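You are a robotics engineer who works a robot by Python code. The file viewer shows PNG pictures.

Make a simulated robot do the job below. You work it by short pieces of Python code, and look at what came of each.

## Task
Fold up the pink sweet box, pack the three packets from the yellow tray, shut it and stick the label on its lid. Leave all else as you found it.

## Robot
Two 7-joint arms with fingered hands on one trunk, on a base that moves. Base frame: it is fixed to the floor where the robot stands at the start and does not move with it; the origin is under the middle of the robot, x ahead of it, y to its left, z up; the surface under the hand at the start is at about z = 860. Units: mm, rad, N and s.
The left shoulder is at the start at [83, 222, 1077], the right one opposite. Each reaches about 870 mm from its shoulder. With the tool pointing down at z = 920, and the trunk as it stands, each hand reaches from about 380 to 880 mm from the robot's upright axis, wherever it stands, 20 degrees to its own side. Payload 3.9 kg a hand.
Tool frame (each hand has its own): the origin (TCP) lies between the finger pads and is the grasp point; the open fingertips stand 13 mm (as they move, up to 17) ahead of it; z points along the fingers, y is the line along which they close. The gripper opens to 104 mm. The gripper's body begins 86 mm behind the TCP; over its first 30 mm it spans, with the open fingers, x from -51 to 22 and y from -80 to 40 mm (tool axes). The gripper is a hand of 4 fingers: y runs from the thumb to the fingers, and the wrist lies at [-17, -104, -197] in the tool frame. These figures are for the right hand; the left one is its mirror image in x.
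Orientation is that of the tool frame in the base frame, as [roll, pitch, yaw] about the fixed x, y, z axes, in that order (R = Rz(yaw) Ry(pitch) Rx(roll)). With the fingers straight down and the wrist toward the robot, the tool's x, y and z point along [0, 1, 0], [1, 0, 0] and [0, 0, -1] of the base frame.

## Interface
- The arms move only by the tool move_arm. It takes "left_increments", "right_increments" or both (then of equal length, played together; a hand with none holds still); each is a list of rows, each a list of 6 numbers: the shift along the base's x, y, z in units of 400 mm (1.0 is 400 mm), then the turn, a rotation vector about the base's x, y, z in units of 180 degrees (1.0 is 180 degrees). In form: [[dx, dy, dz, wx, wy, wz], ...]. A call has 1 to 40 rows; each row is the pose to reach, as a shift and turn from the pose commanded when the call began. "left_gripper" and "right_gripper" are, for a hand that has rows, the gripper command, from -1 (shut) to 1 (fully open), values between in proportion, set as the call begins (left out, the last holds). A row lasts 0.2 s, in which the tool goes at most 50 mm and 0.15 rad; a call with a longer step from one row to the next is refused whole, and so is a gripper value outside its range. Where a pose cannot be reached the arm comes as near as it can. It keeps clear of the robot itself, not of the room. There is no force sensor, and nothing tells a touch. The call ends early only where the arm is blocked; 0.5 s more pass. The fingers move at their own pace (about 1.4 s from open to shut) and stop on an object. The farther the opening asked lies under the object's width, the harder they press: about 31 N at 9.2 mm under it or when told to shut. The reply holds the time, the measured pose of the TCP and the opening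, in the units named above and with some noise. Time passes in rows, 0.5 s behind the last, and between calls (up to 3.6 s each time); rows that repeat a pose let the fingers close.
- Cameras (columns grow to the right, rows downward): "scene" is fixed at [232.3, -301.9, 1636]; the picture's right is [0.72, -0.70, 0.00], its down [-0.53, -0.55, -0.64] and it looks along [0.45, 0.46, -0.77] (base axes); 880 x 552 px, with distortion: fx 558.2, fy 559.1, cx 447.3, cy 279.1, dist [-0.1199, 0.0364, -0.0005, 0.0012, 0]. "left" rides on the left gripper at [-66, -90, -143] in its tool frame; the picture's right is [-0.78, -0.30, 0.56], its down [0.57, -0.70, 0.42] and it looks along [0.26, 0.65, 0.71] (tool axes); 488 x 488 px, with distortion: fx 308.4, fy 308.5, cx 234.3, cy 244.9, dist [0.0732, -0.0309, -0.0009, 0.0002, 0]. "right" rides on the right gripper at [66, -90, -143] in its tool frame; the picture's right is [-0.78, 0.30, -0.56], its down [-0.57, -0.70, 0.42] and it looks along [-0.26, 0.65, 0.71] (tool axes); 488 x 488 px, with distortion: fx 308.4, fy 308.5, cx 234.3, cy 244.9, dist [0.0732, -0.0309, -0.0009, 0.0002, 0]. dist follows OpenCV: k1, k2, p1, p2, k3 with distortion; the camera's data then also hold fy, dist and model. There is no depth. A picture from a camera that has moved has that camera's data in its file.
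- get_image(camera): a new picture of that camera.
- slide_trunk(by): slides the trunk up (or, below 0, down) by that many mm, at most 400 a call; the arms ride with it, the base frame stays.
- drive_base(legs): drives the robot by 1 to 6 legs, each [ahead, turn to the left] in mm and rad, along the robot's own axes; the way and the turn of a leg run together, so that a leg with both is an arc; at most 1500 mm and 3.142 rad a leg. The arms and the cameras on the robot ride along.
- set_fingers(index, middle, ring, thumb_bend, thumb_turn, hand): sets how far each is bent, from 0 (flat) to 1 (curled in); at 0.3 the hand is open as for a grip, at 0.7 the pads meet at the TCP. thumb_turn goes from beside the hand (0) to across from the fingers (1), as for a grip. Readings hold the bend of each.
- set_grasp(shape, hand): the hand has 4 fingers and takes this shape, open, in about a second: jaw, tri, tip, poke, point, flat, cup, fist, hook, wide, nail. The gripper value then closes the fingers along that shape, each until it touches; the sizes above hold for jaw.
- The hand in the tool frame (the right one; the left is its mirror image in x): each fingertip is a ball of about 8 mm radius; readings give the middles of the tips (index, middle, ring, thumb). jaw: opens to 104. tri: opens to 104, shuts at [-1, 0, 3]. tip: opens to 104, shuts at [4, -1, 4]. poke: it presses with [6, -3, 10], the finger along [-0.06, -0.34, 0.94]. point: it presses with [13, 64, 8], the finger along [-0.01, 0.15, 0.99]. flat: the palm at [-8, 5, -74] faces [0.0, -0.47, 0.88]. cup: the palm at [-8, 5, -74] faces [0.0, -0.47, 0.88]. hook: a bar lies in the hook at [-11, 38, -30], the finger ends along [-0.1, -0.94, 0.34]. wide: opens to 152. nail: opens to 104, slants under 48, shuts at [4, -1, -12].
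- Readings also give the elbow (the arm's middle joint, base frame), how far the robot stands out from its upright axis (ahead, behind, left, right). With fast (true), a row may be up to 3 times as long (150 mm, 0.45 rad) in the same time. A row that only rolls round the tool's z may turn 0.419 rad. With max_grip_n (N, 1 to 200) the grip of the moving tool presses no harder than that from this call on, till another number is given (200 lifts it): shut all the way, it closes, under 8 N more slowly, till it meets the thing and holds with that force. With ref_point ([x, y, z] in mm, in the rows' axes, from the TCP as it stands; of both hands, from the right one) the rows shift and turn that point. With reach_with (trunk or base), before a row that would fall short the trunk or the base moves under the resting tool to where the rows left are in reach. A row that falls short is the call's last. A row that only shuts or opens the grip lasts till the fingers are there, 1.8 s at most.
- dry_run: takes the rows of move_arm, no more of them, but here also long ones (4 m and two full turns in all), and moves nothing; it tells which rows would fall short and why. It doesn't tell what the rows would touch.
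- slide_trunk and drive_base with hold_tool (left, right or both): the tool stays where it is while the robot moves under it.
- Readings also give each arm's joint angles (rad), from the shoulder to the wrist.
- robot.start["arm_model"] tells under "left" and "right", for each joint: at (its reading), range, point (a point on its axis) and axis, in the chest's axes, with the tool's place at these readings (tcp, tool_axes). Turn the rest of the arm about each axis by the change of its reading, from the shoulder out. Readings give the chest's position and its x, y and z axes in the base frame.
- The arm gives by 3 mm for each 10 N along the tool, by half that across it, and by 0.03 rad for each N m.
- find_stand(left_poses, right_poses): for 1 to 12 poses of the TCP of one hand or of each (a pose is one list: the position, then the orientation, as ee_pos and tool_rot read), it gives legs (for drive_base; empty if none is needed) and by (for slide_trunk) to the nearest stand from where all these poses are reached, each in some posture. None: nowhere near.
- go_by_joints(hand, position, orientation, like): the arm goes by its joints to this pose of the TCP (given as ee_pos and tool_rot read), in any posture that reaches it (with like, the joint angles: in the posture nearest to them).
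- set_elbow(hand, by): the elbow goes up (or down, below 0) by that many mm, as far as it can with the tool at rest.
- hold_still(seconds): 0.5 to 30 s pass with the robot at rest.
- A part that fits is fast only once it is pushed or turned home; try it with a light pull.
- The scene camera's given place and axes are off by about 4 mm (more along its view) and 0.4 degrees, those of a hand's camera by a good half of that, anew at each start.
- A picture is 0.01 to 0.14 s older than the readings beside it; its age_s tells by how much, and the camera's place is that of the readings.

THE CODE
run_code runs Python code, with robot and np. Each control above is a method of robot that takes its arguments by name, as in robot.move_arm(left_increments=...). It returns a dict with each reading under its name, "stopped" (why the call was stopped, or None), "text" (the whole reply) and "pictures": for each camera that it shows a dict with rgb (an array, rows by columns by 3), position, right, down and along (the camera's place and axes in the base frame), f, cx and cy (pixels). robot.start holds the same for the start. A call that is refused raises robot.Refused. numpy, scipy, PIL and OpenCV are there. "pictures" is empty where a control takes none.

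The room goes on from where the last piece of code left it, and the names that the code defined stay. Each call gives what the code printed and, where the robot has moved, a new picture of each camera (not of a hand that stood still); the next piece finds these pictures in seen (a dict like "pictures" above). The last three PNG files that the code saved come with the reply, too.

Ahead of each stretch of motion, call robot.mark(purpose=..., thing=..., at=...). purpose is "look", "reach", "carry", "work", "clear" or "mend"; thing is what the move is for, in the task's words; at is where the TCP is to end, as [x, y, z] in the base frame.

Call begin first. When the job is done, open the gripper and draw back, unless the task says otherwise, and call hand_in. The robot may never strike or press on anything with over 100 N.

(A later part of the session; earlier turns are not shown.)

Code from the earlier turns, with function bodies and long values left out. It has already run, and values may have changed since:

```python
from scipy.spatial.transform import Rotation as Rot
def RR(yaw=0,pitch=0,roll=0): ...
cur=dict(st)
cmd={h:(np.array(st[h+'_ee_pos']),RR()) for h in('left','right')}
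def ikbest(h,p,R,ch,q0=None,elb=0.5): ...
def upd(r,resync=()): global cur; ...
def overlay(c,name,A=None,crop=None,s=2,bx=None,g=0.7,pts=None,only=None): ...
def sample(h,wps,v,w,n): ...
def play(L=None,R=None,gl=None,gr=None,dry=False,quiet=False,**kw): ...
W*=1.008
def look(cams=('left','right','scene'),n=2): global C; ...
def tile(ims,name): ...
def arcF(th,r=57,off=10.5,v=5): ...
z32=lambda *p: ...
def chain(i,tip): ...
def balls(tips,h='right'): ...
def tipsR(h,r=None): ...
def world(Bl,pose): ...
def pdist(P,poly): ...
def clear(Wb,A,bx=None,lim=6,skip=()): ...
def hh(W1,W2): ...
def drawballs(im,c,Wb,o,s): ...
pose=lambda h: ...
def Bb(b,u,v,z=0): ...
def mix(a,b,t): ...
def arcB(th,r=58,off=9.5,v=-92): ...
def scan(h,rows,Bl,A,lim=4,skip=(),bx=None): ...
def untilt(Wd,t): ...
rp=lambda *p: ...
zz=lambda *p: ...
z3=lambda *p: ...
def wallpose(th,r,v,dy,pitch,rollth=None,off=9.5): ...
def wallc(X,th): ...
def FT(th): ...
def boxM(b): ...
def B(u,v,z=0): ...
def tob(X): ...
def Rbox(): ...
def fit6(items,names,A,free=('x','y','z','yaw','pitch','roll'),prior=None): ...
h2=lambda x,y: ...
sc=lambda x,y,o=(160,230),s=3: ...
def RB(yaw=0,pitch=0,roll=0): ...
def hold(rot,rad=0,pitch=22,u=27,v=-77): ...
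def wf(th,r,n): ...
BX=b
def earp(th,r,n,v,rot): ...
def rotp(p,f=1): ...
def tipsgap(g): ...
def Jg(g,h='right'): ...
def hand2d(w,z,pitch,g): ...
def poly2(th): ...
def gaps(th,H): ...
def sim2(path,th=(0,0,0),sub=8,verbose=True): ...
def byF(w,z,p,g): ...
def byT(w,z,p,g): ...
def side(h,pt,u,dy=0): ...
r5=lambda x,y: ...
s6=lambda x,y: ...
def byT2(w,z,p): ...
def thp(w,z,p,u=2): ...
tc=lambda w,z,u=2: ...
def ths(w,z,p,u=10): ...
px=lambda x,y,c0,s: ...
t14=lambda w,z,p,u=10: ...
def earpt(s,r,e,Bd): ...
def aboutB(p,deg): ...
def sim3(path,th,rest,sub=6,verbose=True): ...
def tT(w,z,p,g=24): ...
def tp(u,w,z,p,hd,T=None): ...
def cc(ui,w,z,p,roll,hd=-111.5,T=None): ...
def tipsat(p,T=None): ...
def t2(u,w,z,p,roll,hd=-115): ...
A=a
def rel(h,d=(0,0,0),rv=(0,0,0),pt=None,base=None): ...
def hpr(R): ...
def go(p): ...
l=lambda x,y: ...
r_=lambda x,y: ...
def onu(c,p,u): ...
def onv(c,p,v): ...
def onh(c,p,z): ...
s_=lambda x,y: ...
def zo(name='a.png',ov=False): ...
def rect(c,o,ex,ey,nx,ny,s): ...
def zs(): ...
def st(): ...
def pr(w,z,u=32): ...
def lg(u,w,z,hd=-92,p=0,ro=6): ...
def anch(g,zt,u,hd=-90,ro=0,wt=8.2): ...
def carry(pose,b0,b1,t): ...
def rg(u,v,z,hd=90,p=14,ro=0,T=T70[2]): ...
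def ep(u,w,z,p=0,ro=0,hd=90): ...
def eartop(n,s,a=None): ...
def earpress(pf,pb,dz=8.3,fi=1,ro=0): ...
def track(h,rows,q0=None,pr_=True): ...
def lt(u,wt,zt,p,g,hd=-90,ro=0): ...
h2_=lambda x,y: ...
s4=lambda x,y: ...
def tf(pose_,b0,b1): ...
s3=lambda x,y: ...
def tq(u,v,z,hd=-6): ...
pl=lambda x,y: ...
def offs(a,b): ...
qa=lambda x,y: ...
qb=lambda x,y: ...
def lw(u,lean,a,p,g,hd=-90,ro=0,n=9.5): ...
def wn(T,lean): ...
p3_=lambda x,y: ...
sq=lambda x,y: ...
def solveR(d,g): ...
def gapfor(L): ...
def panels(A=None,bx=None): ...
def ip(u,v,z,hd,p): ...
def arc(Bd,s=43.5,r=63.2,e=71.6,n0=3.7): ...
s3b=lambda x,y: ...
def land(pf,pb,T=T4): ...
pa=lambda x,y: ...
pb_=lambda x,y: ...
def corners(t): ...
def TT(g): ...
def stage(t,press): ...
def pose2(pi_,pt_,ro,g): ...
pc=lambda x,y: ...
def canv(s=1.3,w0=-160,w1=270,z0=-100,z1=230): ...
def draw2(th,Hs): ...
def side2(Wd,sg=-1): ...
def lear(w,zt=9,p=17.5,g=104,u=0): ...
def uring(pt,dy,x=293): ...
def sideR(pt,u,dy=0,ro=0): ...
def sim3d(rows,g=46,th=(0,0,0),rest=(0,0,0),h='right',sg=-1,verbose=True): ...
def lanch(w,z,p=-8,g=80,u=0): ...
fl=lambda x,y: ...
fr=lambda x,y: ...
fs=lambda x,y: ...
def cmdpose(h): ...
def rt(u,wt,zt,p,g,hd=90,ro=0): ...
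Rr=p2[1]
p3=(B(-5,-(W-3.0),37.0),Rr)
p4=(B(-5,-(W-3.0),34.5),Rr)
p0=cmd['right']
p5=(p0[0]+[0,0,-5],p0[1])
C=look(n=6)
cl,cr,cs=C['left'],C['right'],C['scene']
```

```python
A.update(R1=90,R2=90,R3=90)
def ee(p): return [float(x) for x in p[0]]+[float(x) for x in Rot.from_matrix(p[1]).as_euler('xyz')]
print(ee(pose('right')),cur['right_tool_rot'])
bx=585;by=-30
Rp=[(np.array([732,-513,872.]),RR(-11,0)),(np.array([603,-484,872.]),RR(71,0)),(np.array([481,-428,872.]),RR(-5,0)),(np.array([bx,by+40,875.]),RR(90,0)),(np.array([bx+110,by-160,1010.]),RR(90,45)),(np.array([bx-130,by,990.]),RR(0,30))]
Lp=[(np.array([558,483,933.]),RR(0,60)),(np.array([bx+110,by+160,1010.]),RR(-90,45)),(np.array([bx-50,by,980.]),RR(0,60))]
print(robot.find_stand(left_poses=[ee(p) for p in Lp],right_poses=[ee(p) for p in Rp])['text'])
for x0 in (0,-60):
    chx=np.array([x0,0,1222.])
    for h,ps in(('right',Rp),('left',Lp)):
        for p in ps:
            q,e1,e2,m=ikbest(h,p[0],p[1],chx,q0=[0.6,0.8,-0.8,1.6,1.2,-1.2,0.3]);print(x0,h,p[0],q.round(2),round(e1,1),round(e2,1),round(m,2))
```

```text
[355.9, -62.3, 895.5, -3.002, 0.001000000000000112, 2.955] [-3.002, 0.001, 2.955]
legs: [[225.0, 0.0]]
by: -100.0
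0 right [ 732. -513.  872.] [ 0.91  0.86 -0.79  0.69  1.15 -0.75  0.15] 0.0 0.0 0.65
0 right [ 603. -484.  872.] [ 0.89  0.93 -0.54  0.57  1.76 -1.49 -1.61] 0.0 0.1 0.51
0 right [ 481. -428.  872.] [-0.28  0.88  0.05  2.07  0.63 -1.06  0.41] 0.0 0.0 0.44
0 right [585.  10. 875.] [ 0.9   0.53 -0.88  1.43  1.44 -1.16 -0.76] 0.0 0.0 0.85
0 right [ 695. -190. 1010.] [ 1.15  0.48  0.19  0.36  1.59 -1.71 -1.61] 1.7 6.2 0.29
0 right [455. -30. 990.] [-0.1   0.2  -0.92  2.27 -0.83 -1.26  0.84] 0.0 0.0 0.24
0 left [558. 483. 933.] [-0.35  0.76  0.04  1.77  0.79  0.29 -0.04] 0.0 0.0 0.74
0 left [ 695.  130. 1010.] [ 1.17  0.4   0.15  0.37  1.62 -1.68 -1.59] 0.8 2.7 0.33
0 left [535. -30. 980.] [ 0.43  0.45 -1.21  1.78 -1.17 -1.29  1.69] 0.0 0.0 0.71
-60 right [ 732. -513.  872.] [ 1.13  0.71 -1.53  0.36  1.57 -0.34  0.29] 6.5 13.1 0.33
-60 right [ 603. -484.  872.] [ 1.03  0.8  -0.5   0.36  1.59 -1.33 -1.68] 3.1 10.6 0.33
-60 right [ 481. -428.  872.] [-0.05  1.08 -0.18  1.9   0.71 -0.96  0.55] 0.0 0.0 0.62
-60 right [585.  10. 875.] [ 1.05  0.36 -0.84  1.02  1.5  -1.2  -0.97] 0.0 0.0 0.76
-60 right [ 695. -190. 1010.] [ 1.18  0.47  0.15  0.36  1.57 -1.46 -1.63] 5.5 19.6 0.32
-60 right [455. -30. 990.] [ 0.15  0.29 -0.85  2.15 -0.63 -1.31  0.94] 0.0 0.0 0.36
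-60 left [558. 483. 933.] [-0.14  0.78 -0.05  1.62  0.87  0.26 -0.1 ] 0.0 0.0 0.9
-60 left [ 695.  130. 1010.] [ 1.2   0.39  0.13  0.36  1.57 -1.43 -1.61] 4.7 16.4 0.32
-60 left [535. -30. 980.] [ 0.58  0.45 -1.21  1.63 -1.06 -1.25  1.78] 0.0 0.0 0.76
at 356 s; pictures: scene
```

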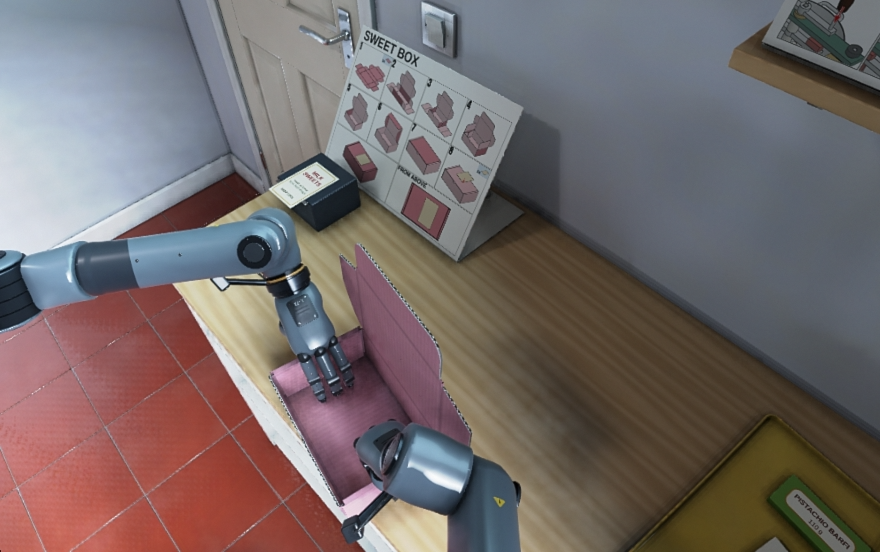

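```python
b0=dict(BX);b1=dict(BX,x=398.,y=-22.,yaw=0.)
r0=(cmd['right'][0]+[0,0,2.5],cmd['right'][1])
def bxi(t): return dict(b0,**{k:b0[k]+(b1[k]-b0[k])*t for k in('x','y','yaw')})
ts=[0.1,0.3,0.55,0.8,0.95,1]
rowsR=[r0]*3+[tf(r0,b0,bxi(t)) for t in ts]
l0=cmd['left'];l1=(l0[0]+[0,3,45],l0[1]);l2=(l0[0]+[0,8,90],l0[1]);l3=(np.array([385,245,1010.]),RR(-60,25))
sv=cmd['left'];cmd['left']=l2;rowsL=[l1,l2]+sample('left',[l3],40,.13,7);cmd['left']=sv
for i,p in enumerate(rowsL): print(i,clear(world(Jg(104,'left'),p),A,bx=bxi(([0]*3+ts)[i]),lim=12))
play(L=rowsL,R=rowsR,dry=True)
robot.mark(purpose='carry',thing='sweet box',at=[float(x) for x in rowsR[-1][0]])
play(L=rowsL,R=rowsR,gl=30,max_grip_n=12)
BX.update(b1);st()
C=look(n=2)
tile([overlay(C['left'],None,A,s=2),overlay(C['right'],None,A,s=2)],'a.png');overlay(C['scene'],'b.png',A,crop=(250,230,560,552),s=4)
```

```text
0 {}
1 {}
2 {}
3 {}
4 {}
5 {}
6 {}
7 {}
8 {}
every row is in reach
t 358.4 stopped None chest [-176.5, 1.3, 1221.9]
left [386.7, 245.1, 1010.5] err [1.7 0.1 0.5] [ 0.006  0.001 -0.007] gap 29.5 jaw q [0.3, 1.32, -0.26, 1.89, 2.09, -0.82, -0.85]
    tips [[-8.6, 23.2, 3.8], [11.1, 22.8, 4.3], [31.2, 23.5, 0.3], [-0.5, -23.5, 3.1]] bend [0.58, 0.58, 0.58, 0.59, 1.0]
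    base [[390.4, 221.1, 1016.7], [407.5, 231.0, 1016.1], [424.4, 241.8, 1020.1], [376.4, 262.3, 997.9]]
right [394.0, -133.5, 896.4] err [1.  0.9 2. ] [ 0.003 -0.    -0.002] gap 7.1 jaw q [1.33, 1.0, -1.69, 1.3, -0.85, 0.9, 1.79]
    tips [[8.8, 9.7, 3.8], [-11.7, 11.0, 3.7], [-29.8, 11.0, 0.2], [-0.5, -11.9, 3.1]] bend [0.69, 0.69, 0.68, 0.67, 1.0]
    base [[385.2, -124.4, 891.3], [405.7, -123.1, 891.2], [423.8, -122.7, 894.7], [394.5, -145.7, 894.9]]
L [[-7.6, 127.7, 154.3], [9.5, 137.6, 153.7], [26.4, 148.4, 157.7], [-21.6, 168.9, 135.5]] 
R [[-12.8, -217.8, 28.9], [7.7, -216.5, 28.8], [25.8, -216.1, 32.3], [-3.5, -239.1, 32.5]]
at 358 s; pictures: scene, right, left, a.png, b.png
```

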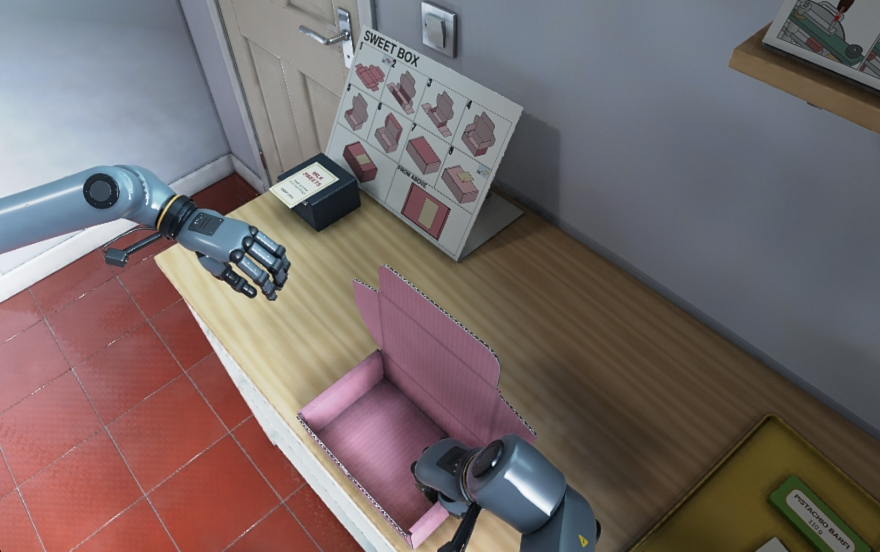

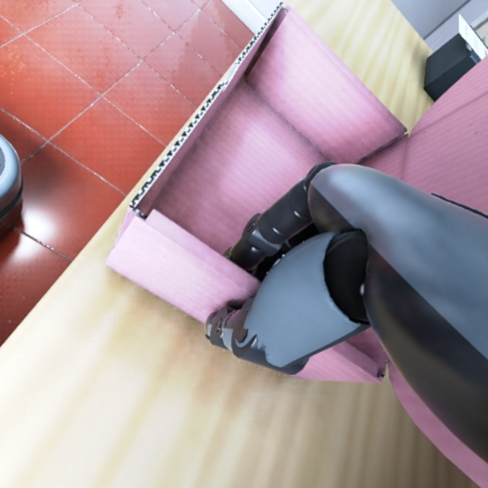

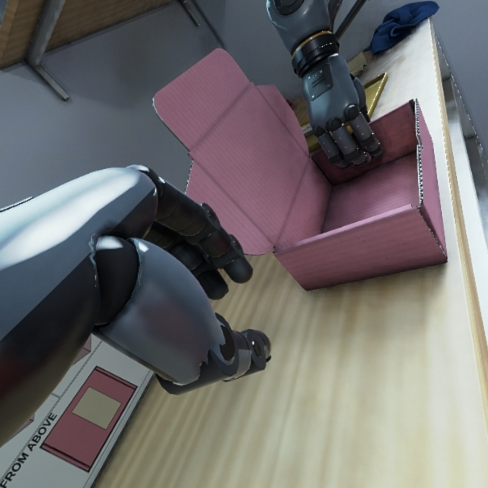

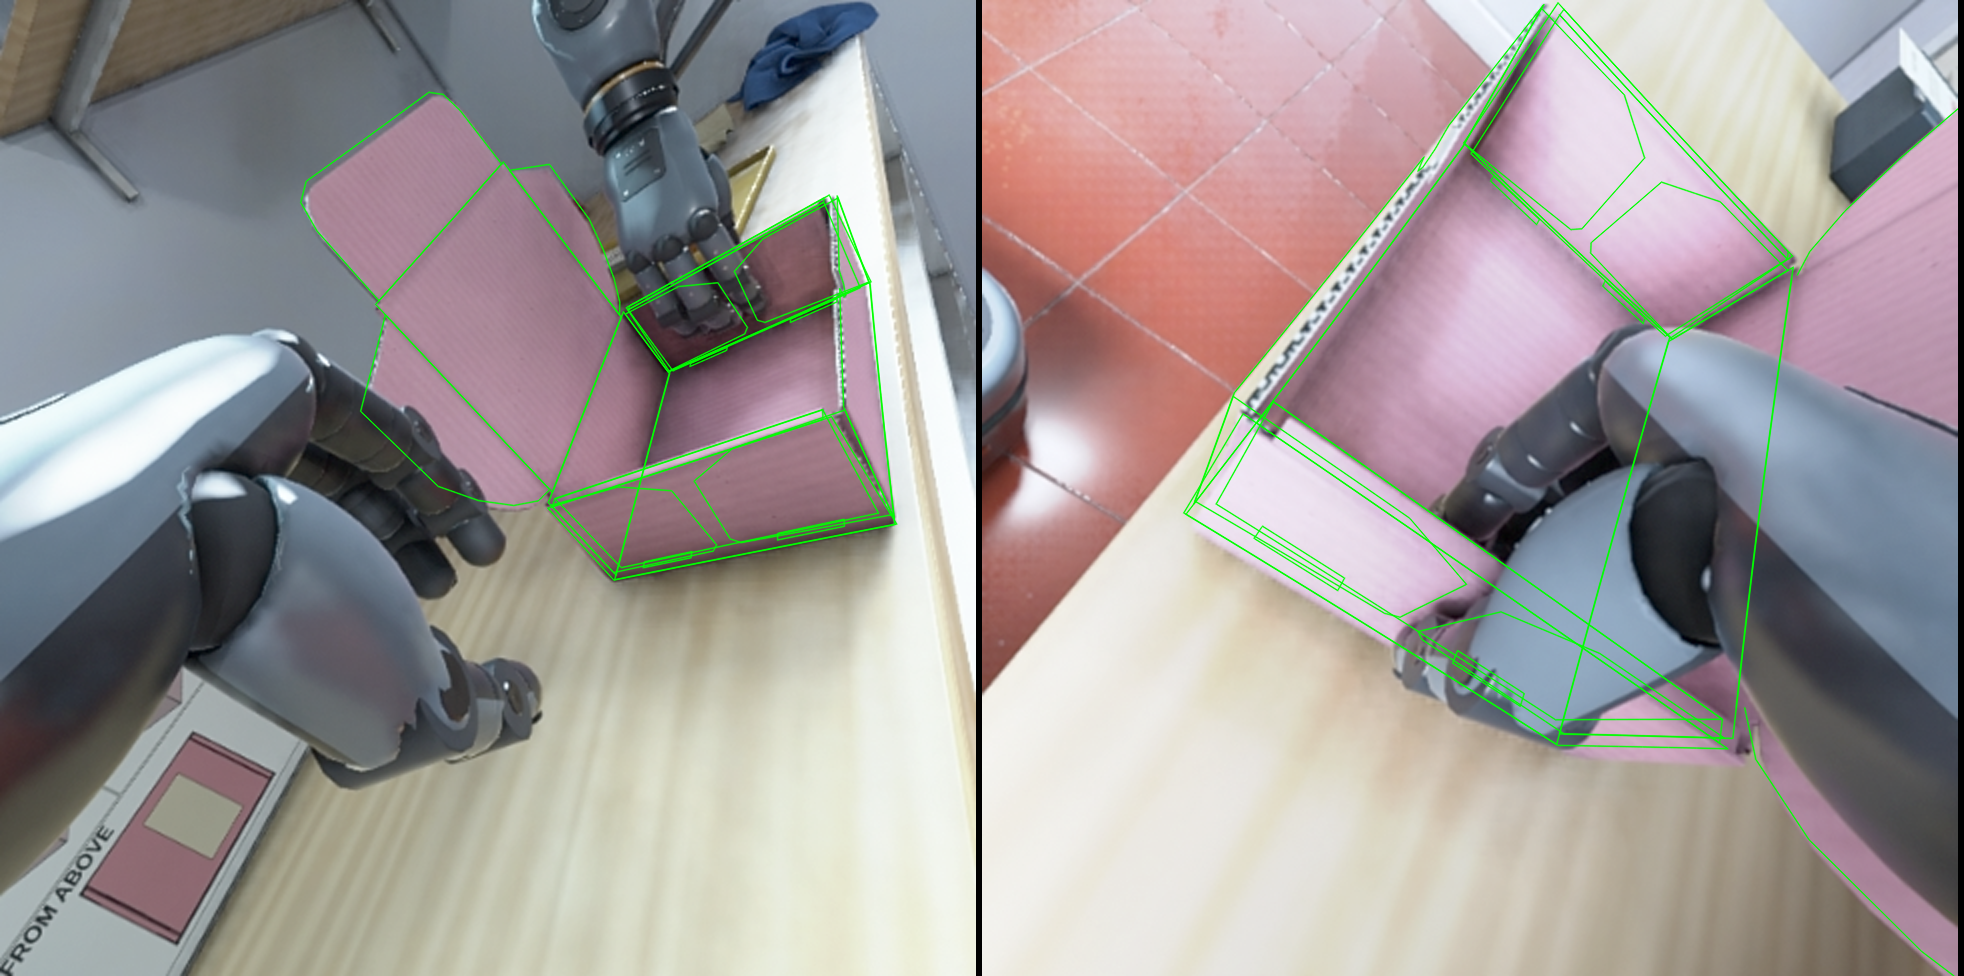

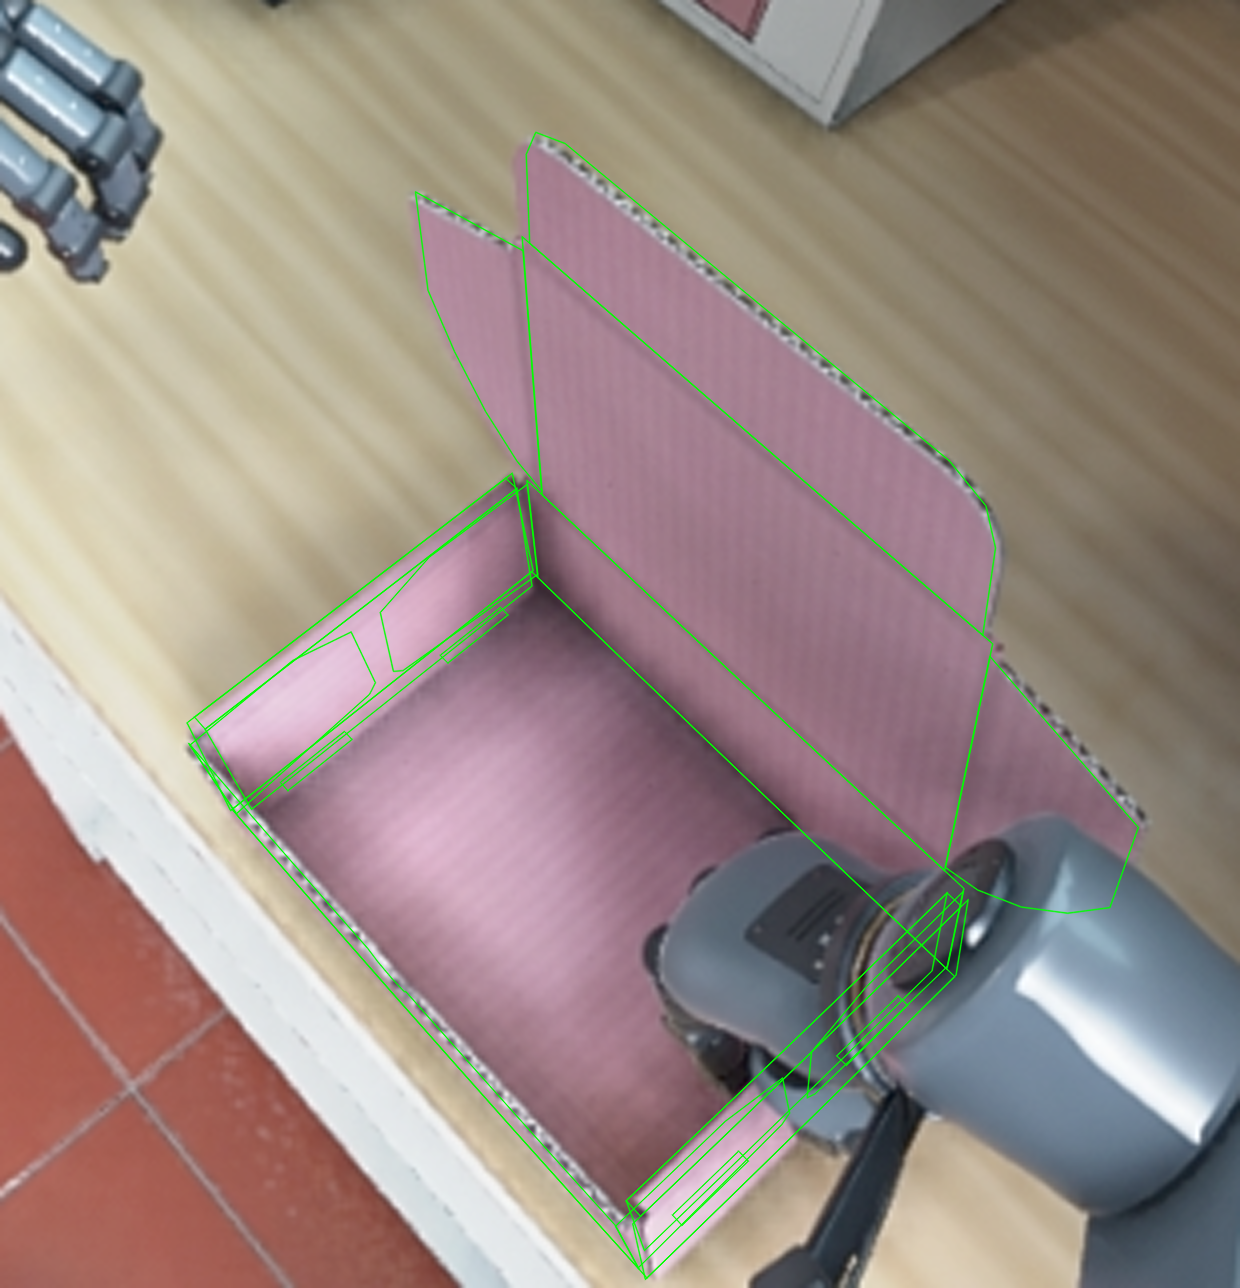

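```python
robot.mark(purpose='carry',thing='sweet box',at=[float(cmd['right'][0][0]+170),float(cmd['right'][0][1]),float(cmd['right'][0][2])])
p_before=pose('right')
r=robot.drive_base(legs=[[170,0]]);upd(r);print(r['stopped'],r['robot x, y, heading'])
for h in ('left','right'):
    p,Rm,rs,t=cmdpose(h);print(h,p.round(1),np.round(hpr(Rm),1),np.round(hpr(pose(h)[1]),1),cur[h+'_ee_pos']);cmd[h]=(p,Rm)
d=pose('right')[0]-p_before[0];BX.update(x=BX['x']+d[0],y=BX['y']+d[1]);st()
C=look(n=3)
tile([overlay(C['left'],None,A,s=2),overlay(C['right'],None,A,s=2)],'a.png');overlay(C['scene'],'b.png',A,crop=(330,170,880,552),s=3)
```

```text
None [-4.5, -0.3, 0.002]
left [ 555.9  245.4 1010.7] [-61.1  25.    0.1] [-60.5  24.7   0.1] [554.8, 246.2, 1010.6]
right [ 562.1 -134.6  895.5] [89.8 -7.5 -0.7] [89.8 -7.9  0. ] [562.1, -135.3, 894.9]
L [[-7.6, 130.6, 154.4], [9.4, 140.5, 153.8], [26.4, 151.3, 157.8], [-21.6, 171.8, 135.6]] 
R [[-12.8, -217.8, 27.4], [7.7, -216.6, 27.3], [25.8, -216.1, 30.8], [-4.3, -238.8, 31.9]]
at 361 s; pictures: scene, right, left, a.png, b.png
```

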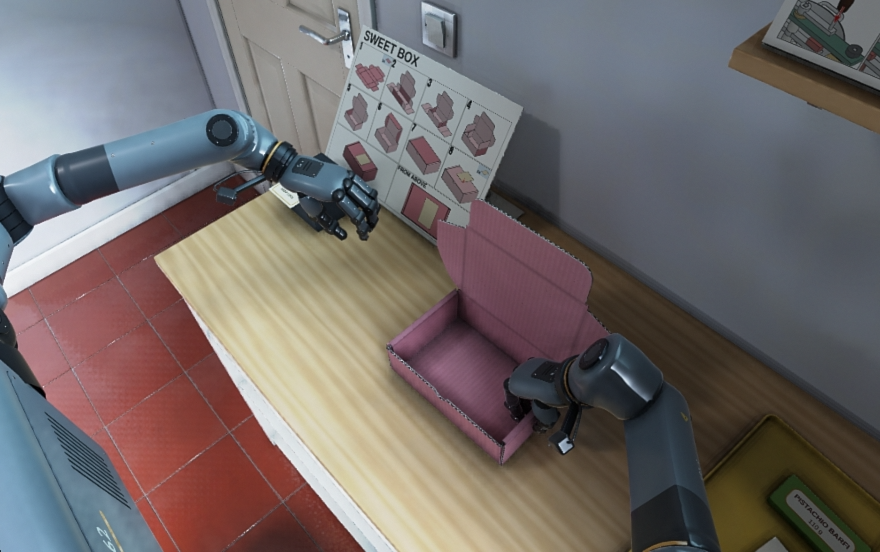

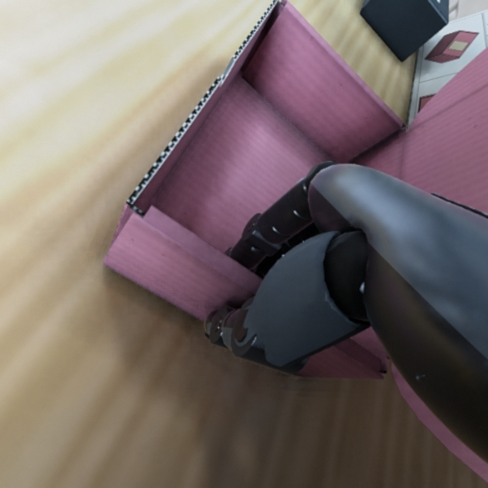

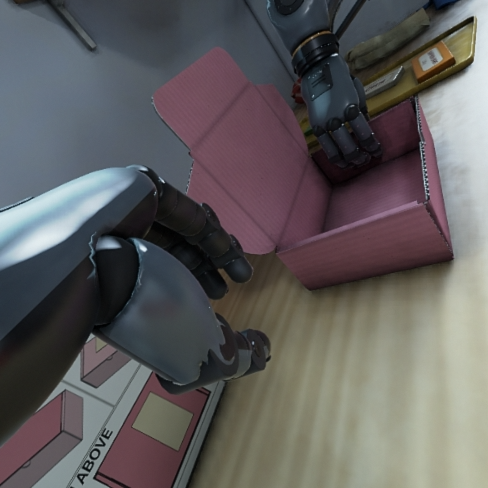

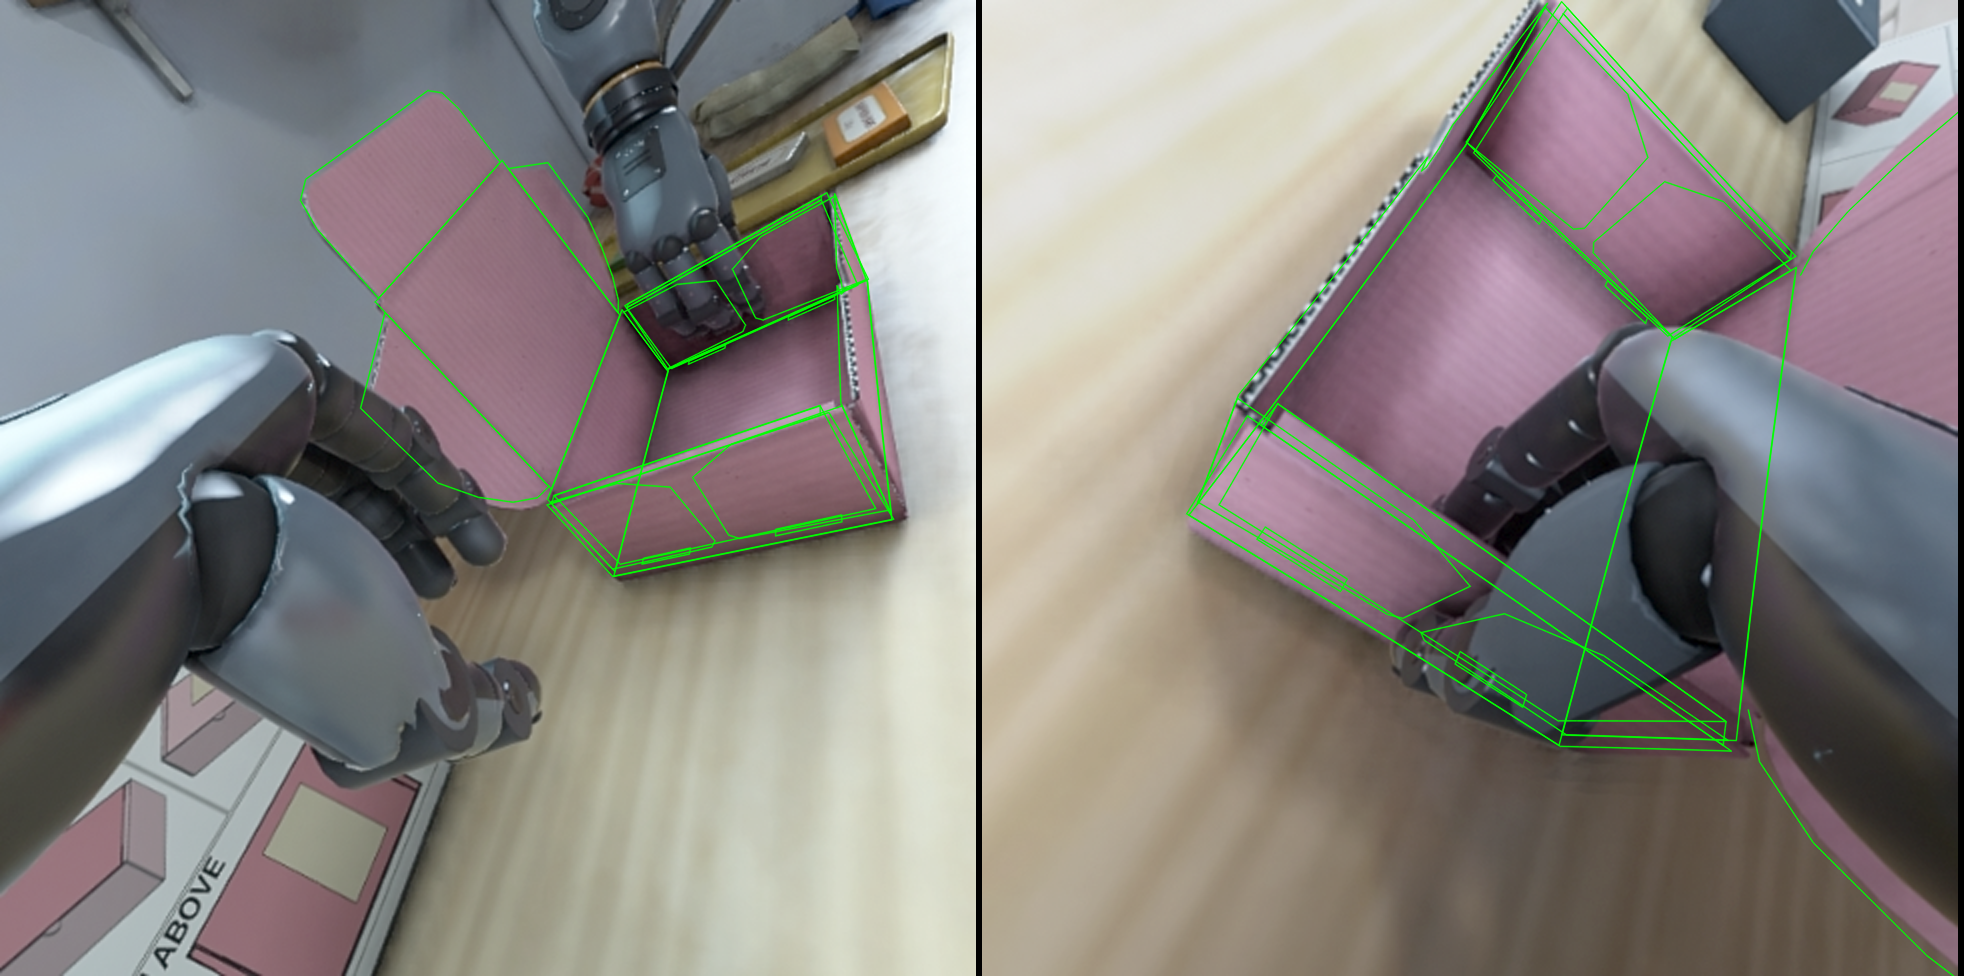

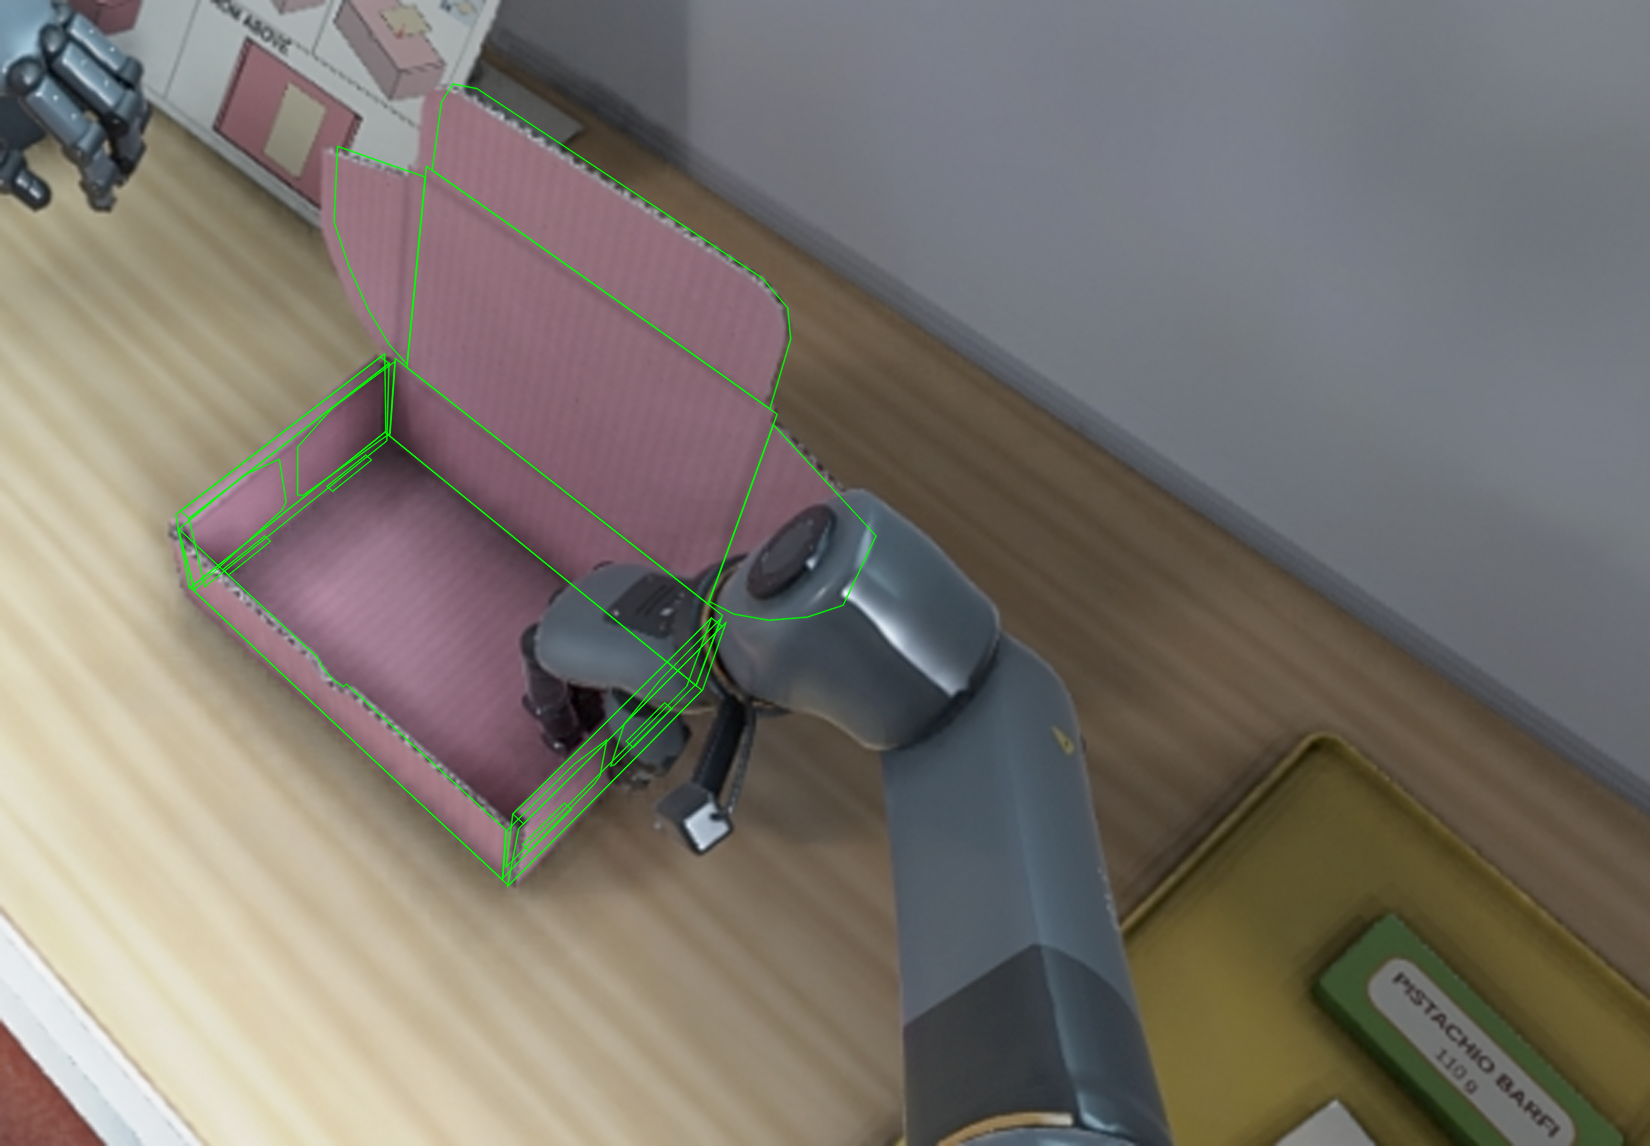

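```python
cmd['left']=(cmd['left'][0]*.5+pose('left')[0]*.5,pose('left')[1]);cmd['right']=(cmd['right'][0],pose('right')[1])
p0=cmd['right'];p1=(p0[0]+[0,0,-1],p0[1])
robot.mark(purpose='clear',thing='right inner wall of the sweet box',at=[float(x) for x in p1[0]])
play(R=[p1,p1],gr=30,max_grip_n=200);st()
C=look(n=4);cl,cr,cs=C['left'],C['right'],C['scene']
tile([overlay(cl,None,None,crop=(290,80,440,210),s=7,g=0.55),overlay(cr,None,None,crop=(90,170,290,350),s=4.5,g=0.7)],'a.png')
overlay(cs,'b.png',None,crop=(370,270,600,480),s=6)
overlay(cl,'c.png',None,crop=(260,150,470,300),s=7)
```

```text
t 362.0 stopped None chest [-8.0, -1.1, 1223.3]
right [562.5, -135.7, 895.3] err [ 0.4 -1.1  0.8] [0. 0. 0.] gap 29.8 jaw q [1.33, 1.0, -1.69, 1.31, -0.85, 0.9, 1.79]
    tips [[8.7, 22.4, 4.3], [-10.0, 22.5, 3.9], [-31.7, 22.9, -0.1], [-0.3, -22.6, 3.2]] bend [0.59, 0.59, 0.58, 0.59, 1.0]
    base [[553.9, -114.1, 887.9], [572.6, -114.0, 888.3], [594.3, -113.1, 892.2], [562.7, -158.5, 895.3]]
L [[-7.1, 130.5, 154.0], [9.9, 140.4, 153.4], [26.9, 151.2, 157.4], [-21.1, 171.7, 135.2]] 
R [[-12.2, -205.7, 25.5], [6.5, -205.6, 25.9], [28.2, -204.7, 29.8], [-3.4, -250.1, 32.9]]
at 362 s; pictures: scene, right, a.png, b.png, c.png
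```

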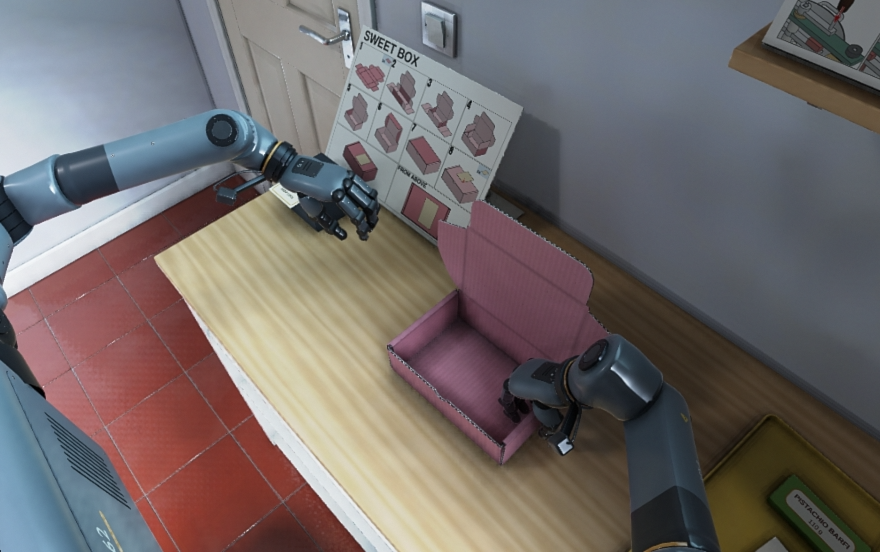

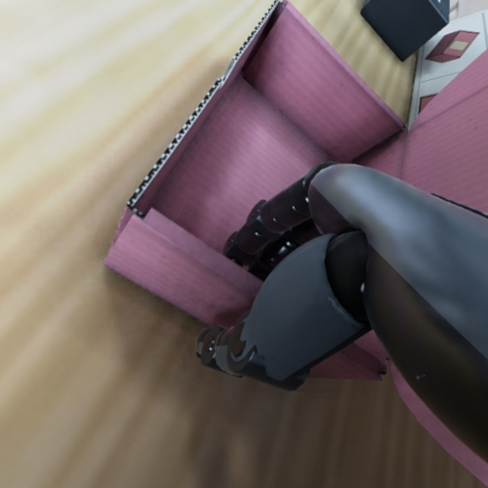

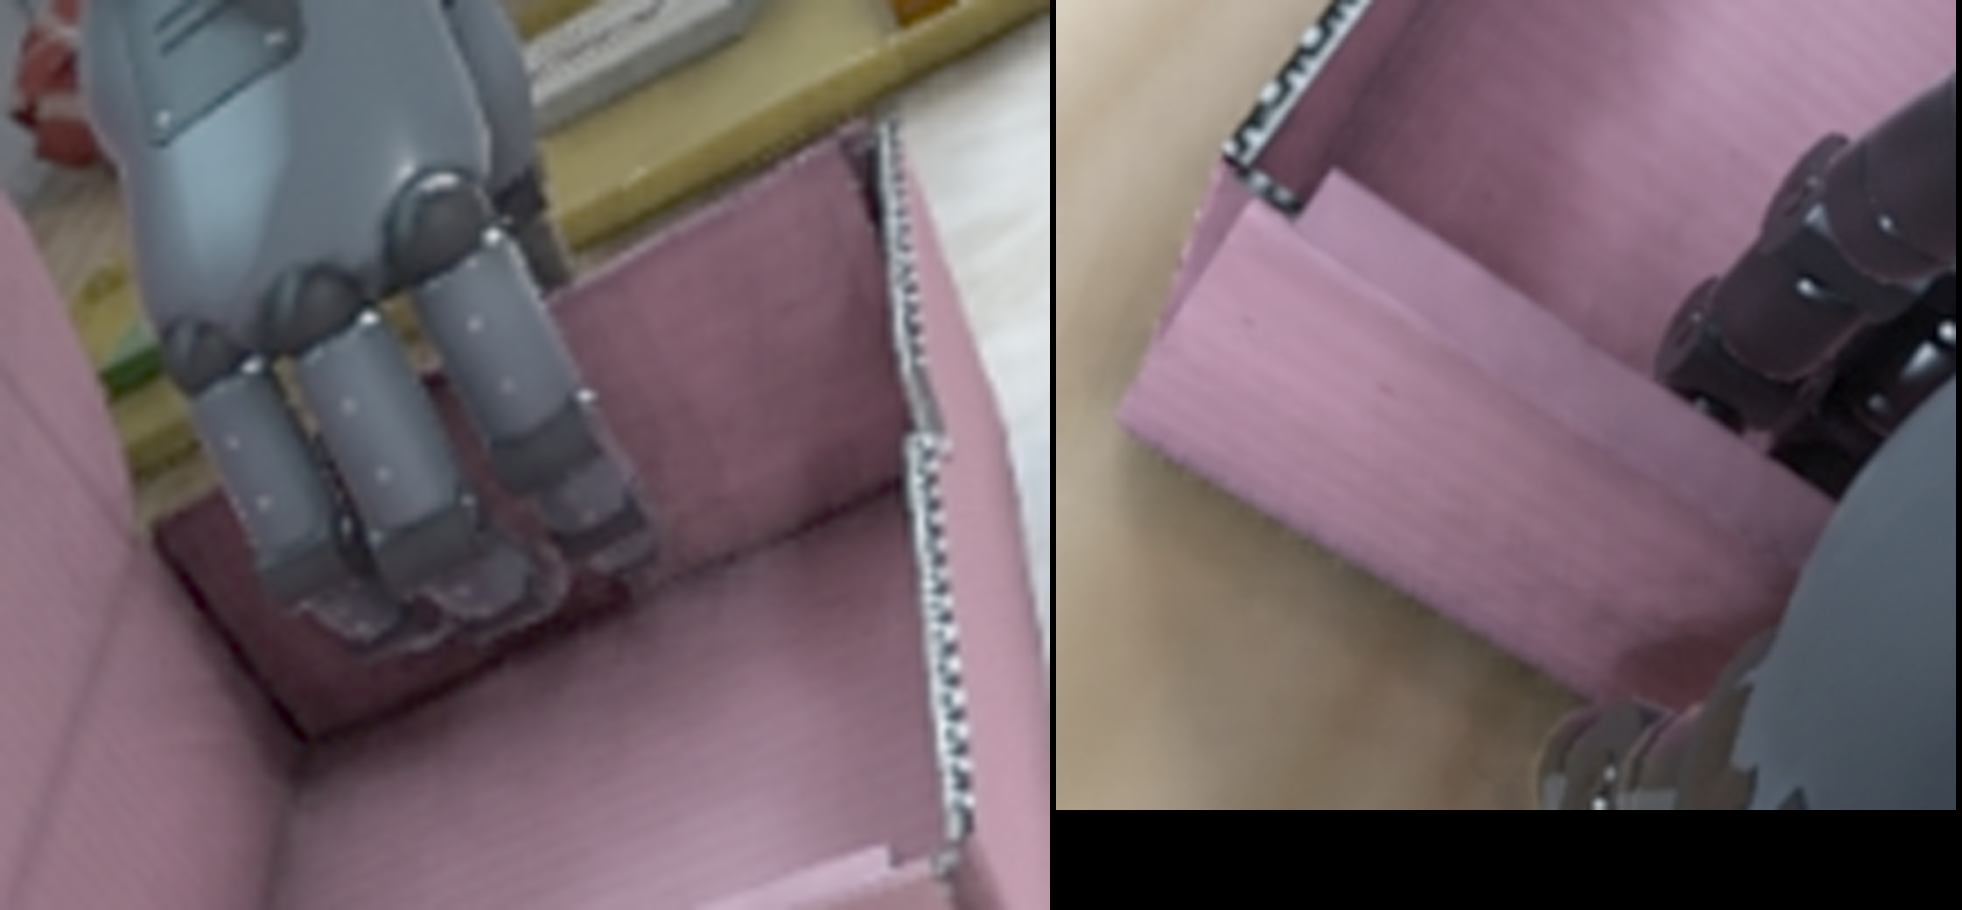

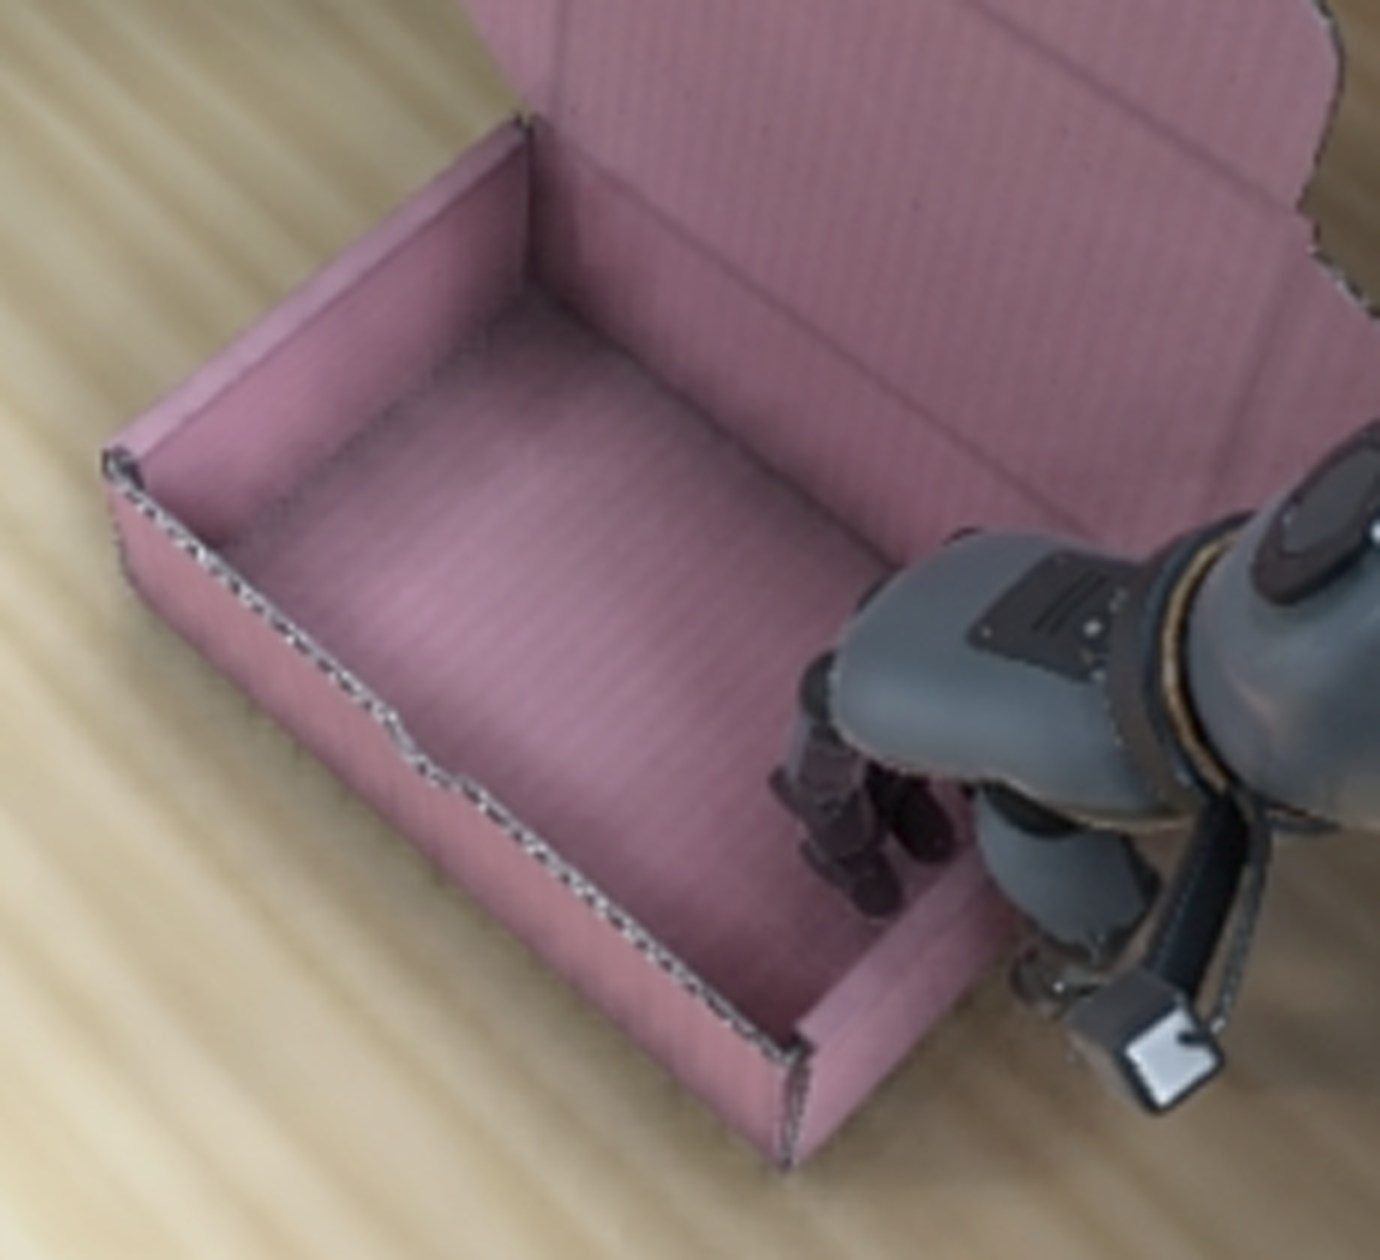

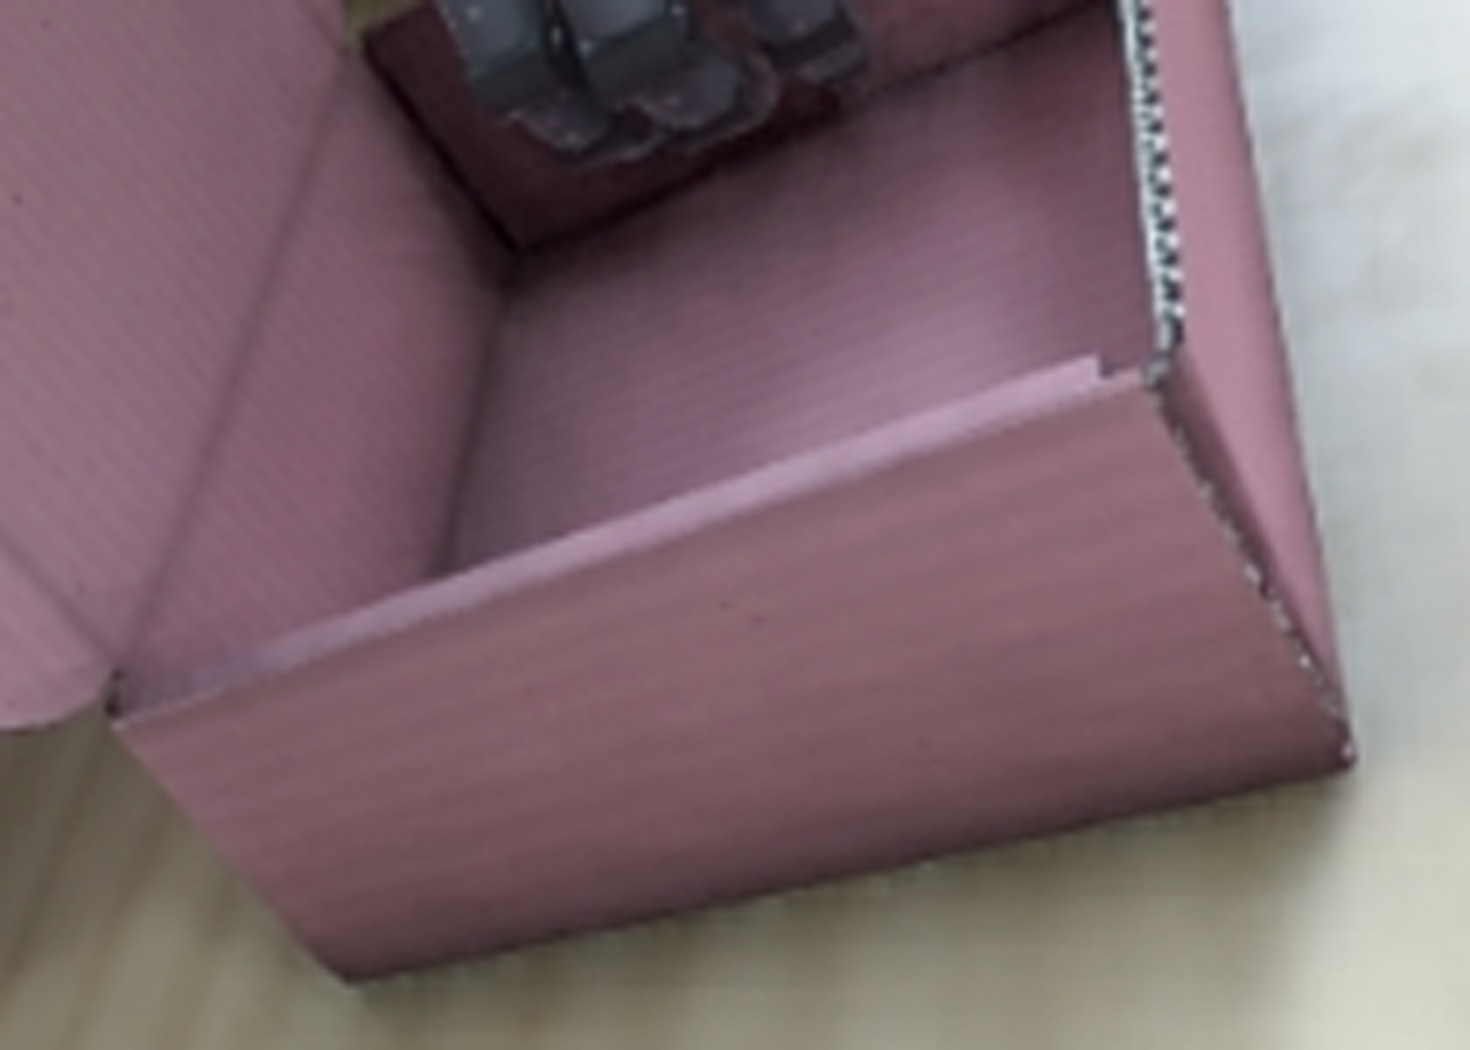

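```python
fs=lambda x,y:px(x,y,(370,270),6);fl=lambda x,y:px(x,y,(260,150),7);fr=lambda x,y:px(x-1056,y,(90,170),4.5)
it=[(cs,'F',2,fs(105,462)),(cs,'F',8,fs(795,1055)),(cs,'R1',0,fs(785,1165)),(cs,'F',1,fs(130,592)),(cs,'L1',2,fs(522,118)),(cs,'L3',2,fs(535,290)),
(cl,'L1',0,fl(1350,762)),(cl,'L1',1,fl(1150,385)),(cl,'L1',2,fl(112,720)),(cl,'L1',3,fl(350,978)),(cr,'R1',0,fr(1120,412)),(cr,'R1',1,fr(1255,200)),(cr,'F',8,fr(1230,155))]
a,b=fit6(it,['F','L1','R1'],A,free=('x','y','yaw'))
BX.update(b);A.update(F=a['F'])
ims=[]
for nm in ['S0','R0','R1','R2','R3']:
    v=globals().get(nm);print(nm,type(v), (np.round(v['position']) if isinstance(v,dict) and 'position' in v else None))
overlay(cl,'a.png',None,crop=(290,0,488,150),s=8)
overlay(cs,'b.png',None,crop=(680,400,880,552),s=7)
```

```text
{'F': 86.0, 'L1': 86.1, 'R1': 89.9} {'x': 564.3, 'y': -24.4, 'z': 862.4, 'yaw': 0.9, 'pitch': 0.0, 'roll': 0.0} res [1.3 3.3 2.1 2.4 2.5 2.1 2.8 3.2 0.5 2.4 0.3 0.4 1.6]
S0 <class 'dict'> [ 232. -302. 1636.]
R0 <class 'dict'> [ 463. -112. 1158.]
R1 <class 'dict'> [ 463. -110. 1308.]
R2 <class 'dict'> [ 354.  -52. 1145.]
R3 <class 'dict'> [229. -28. 996.]
at 362 s; pictures: a.png, b.png
```

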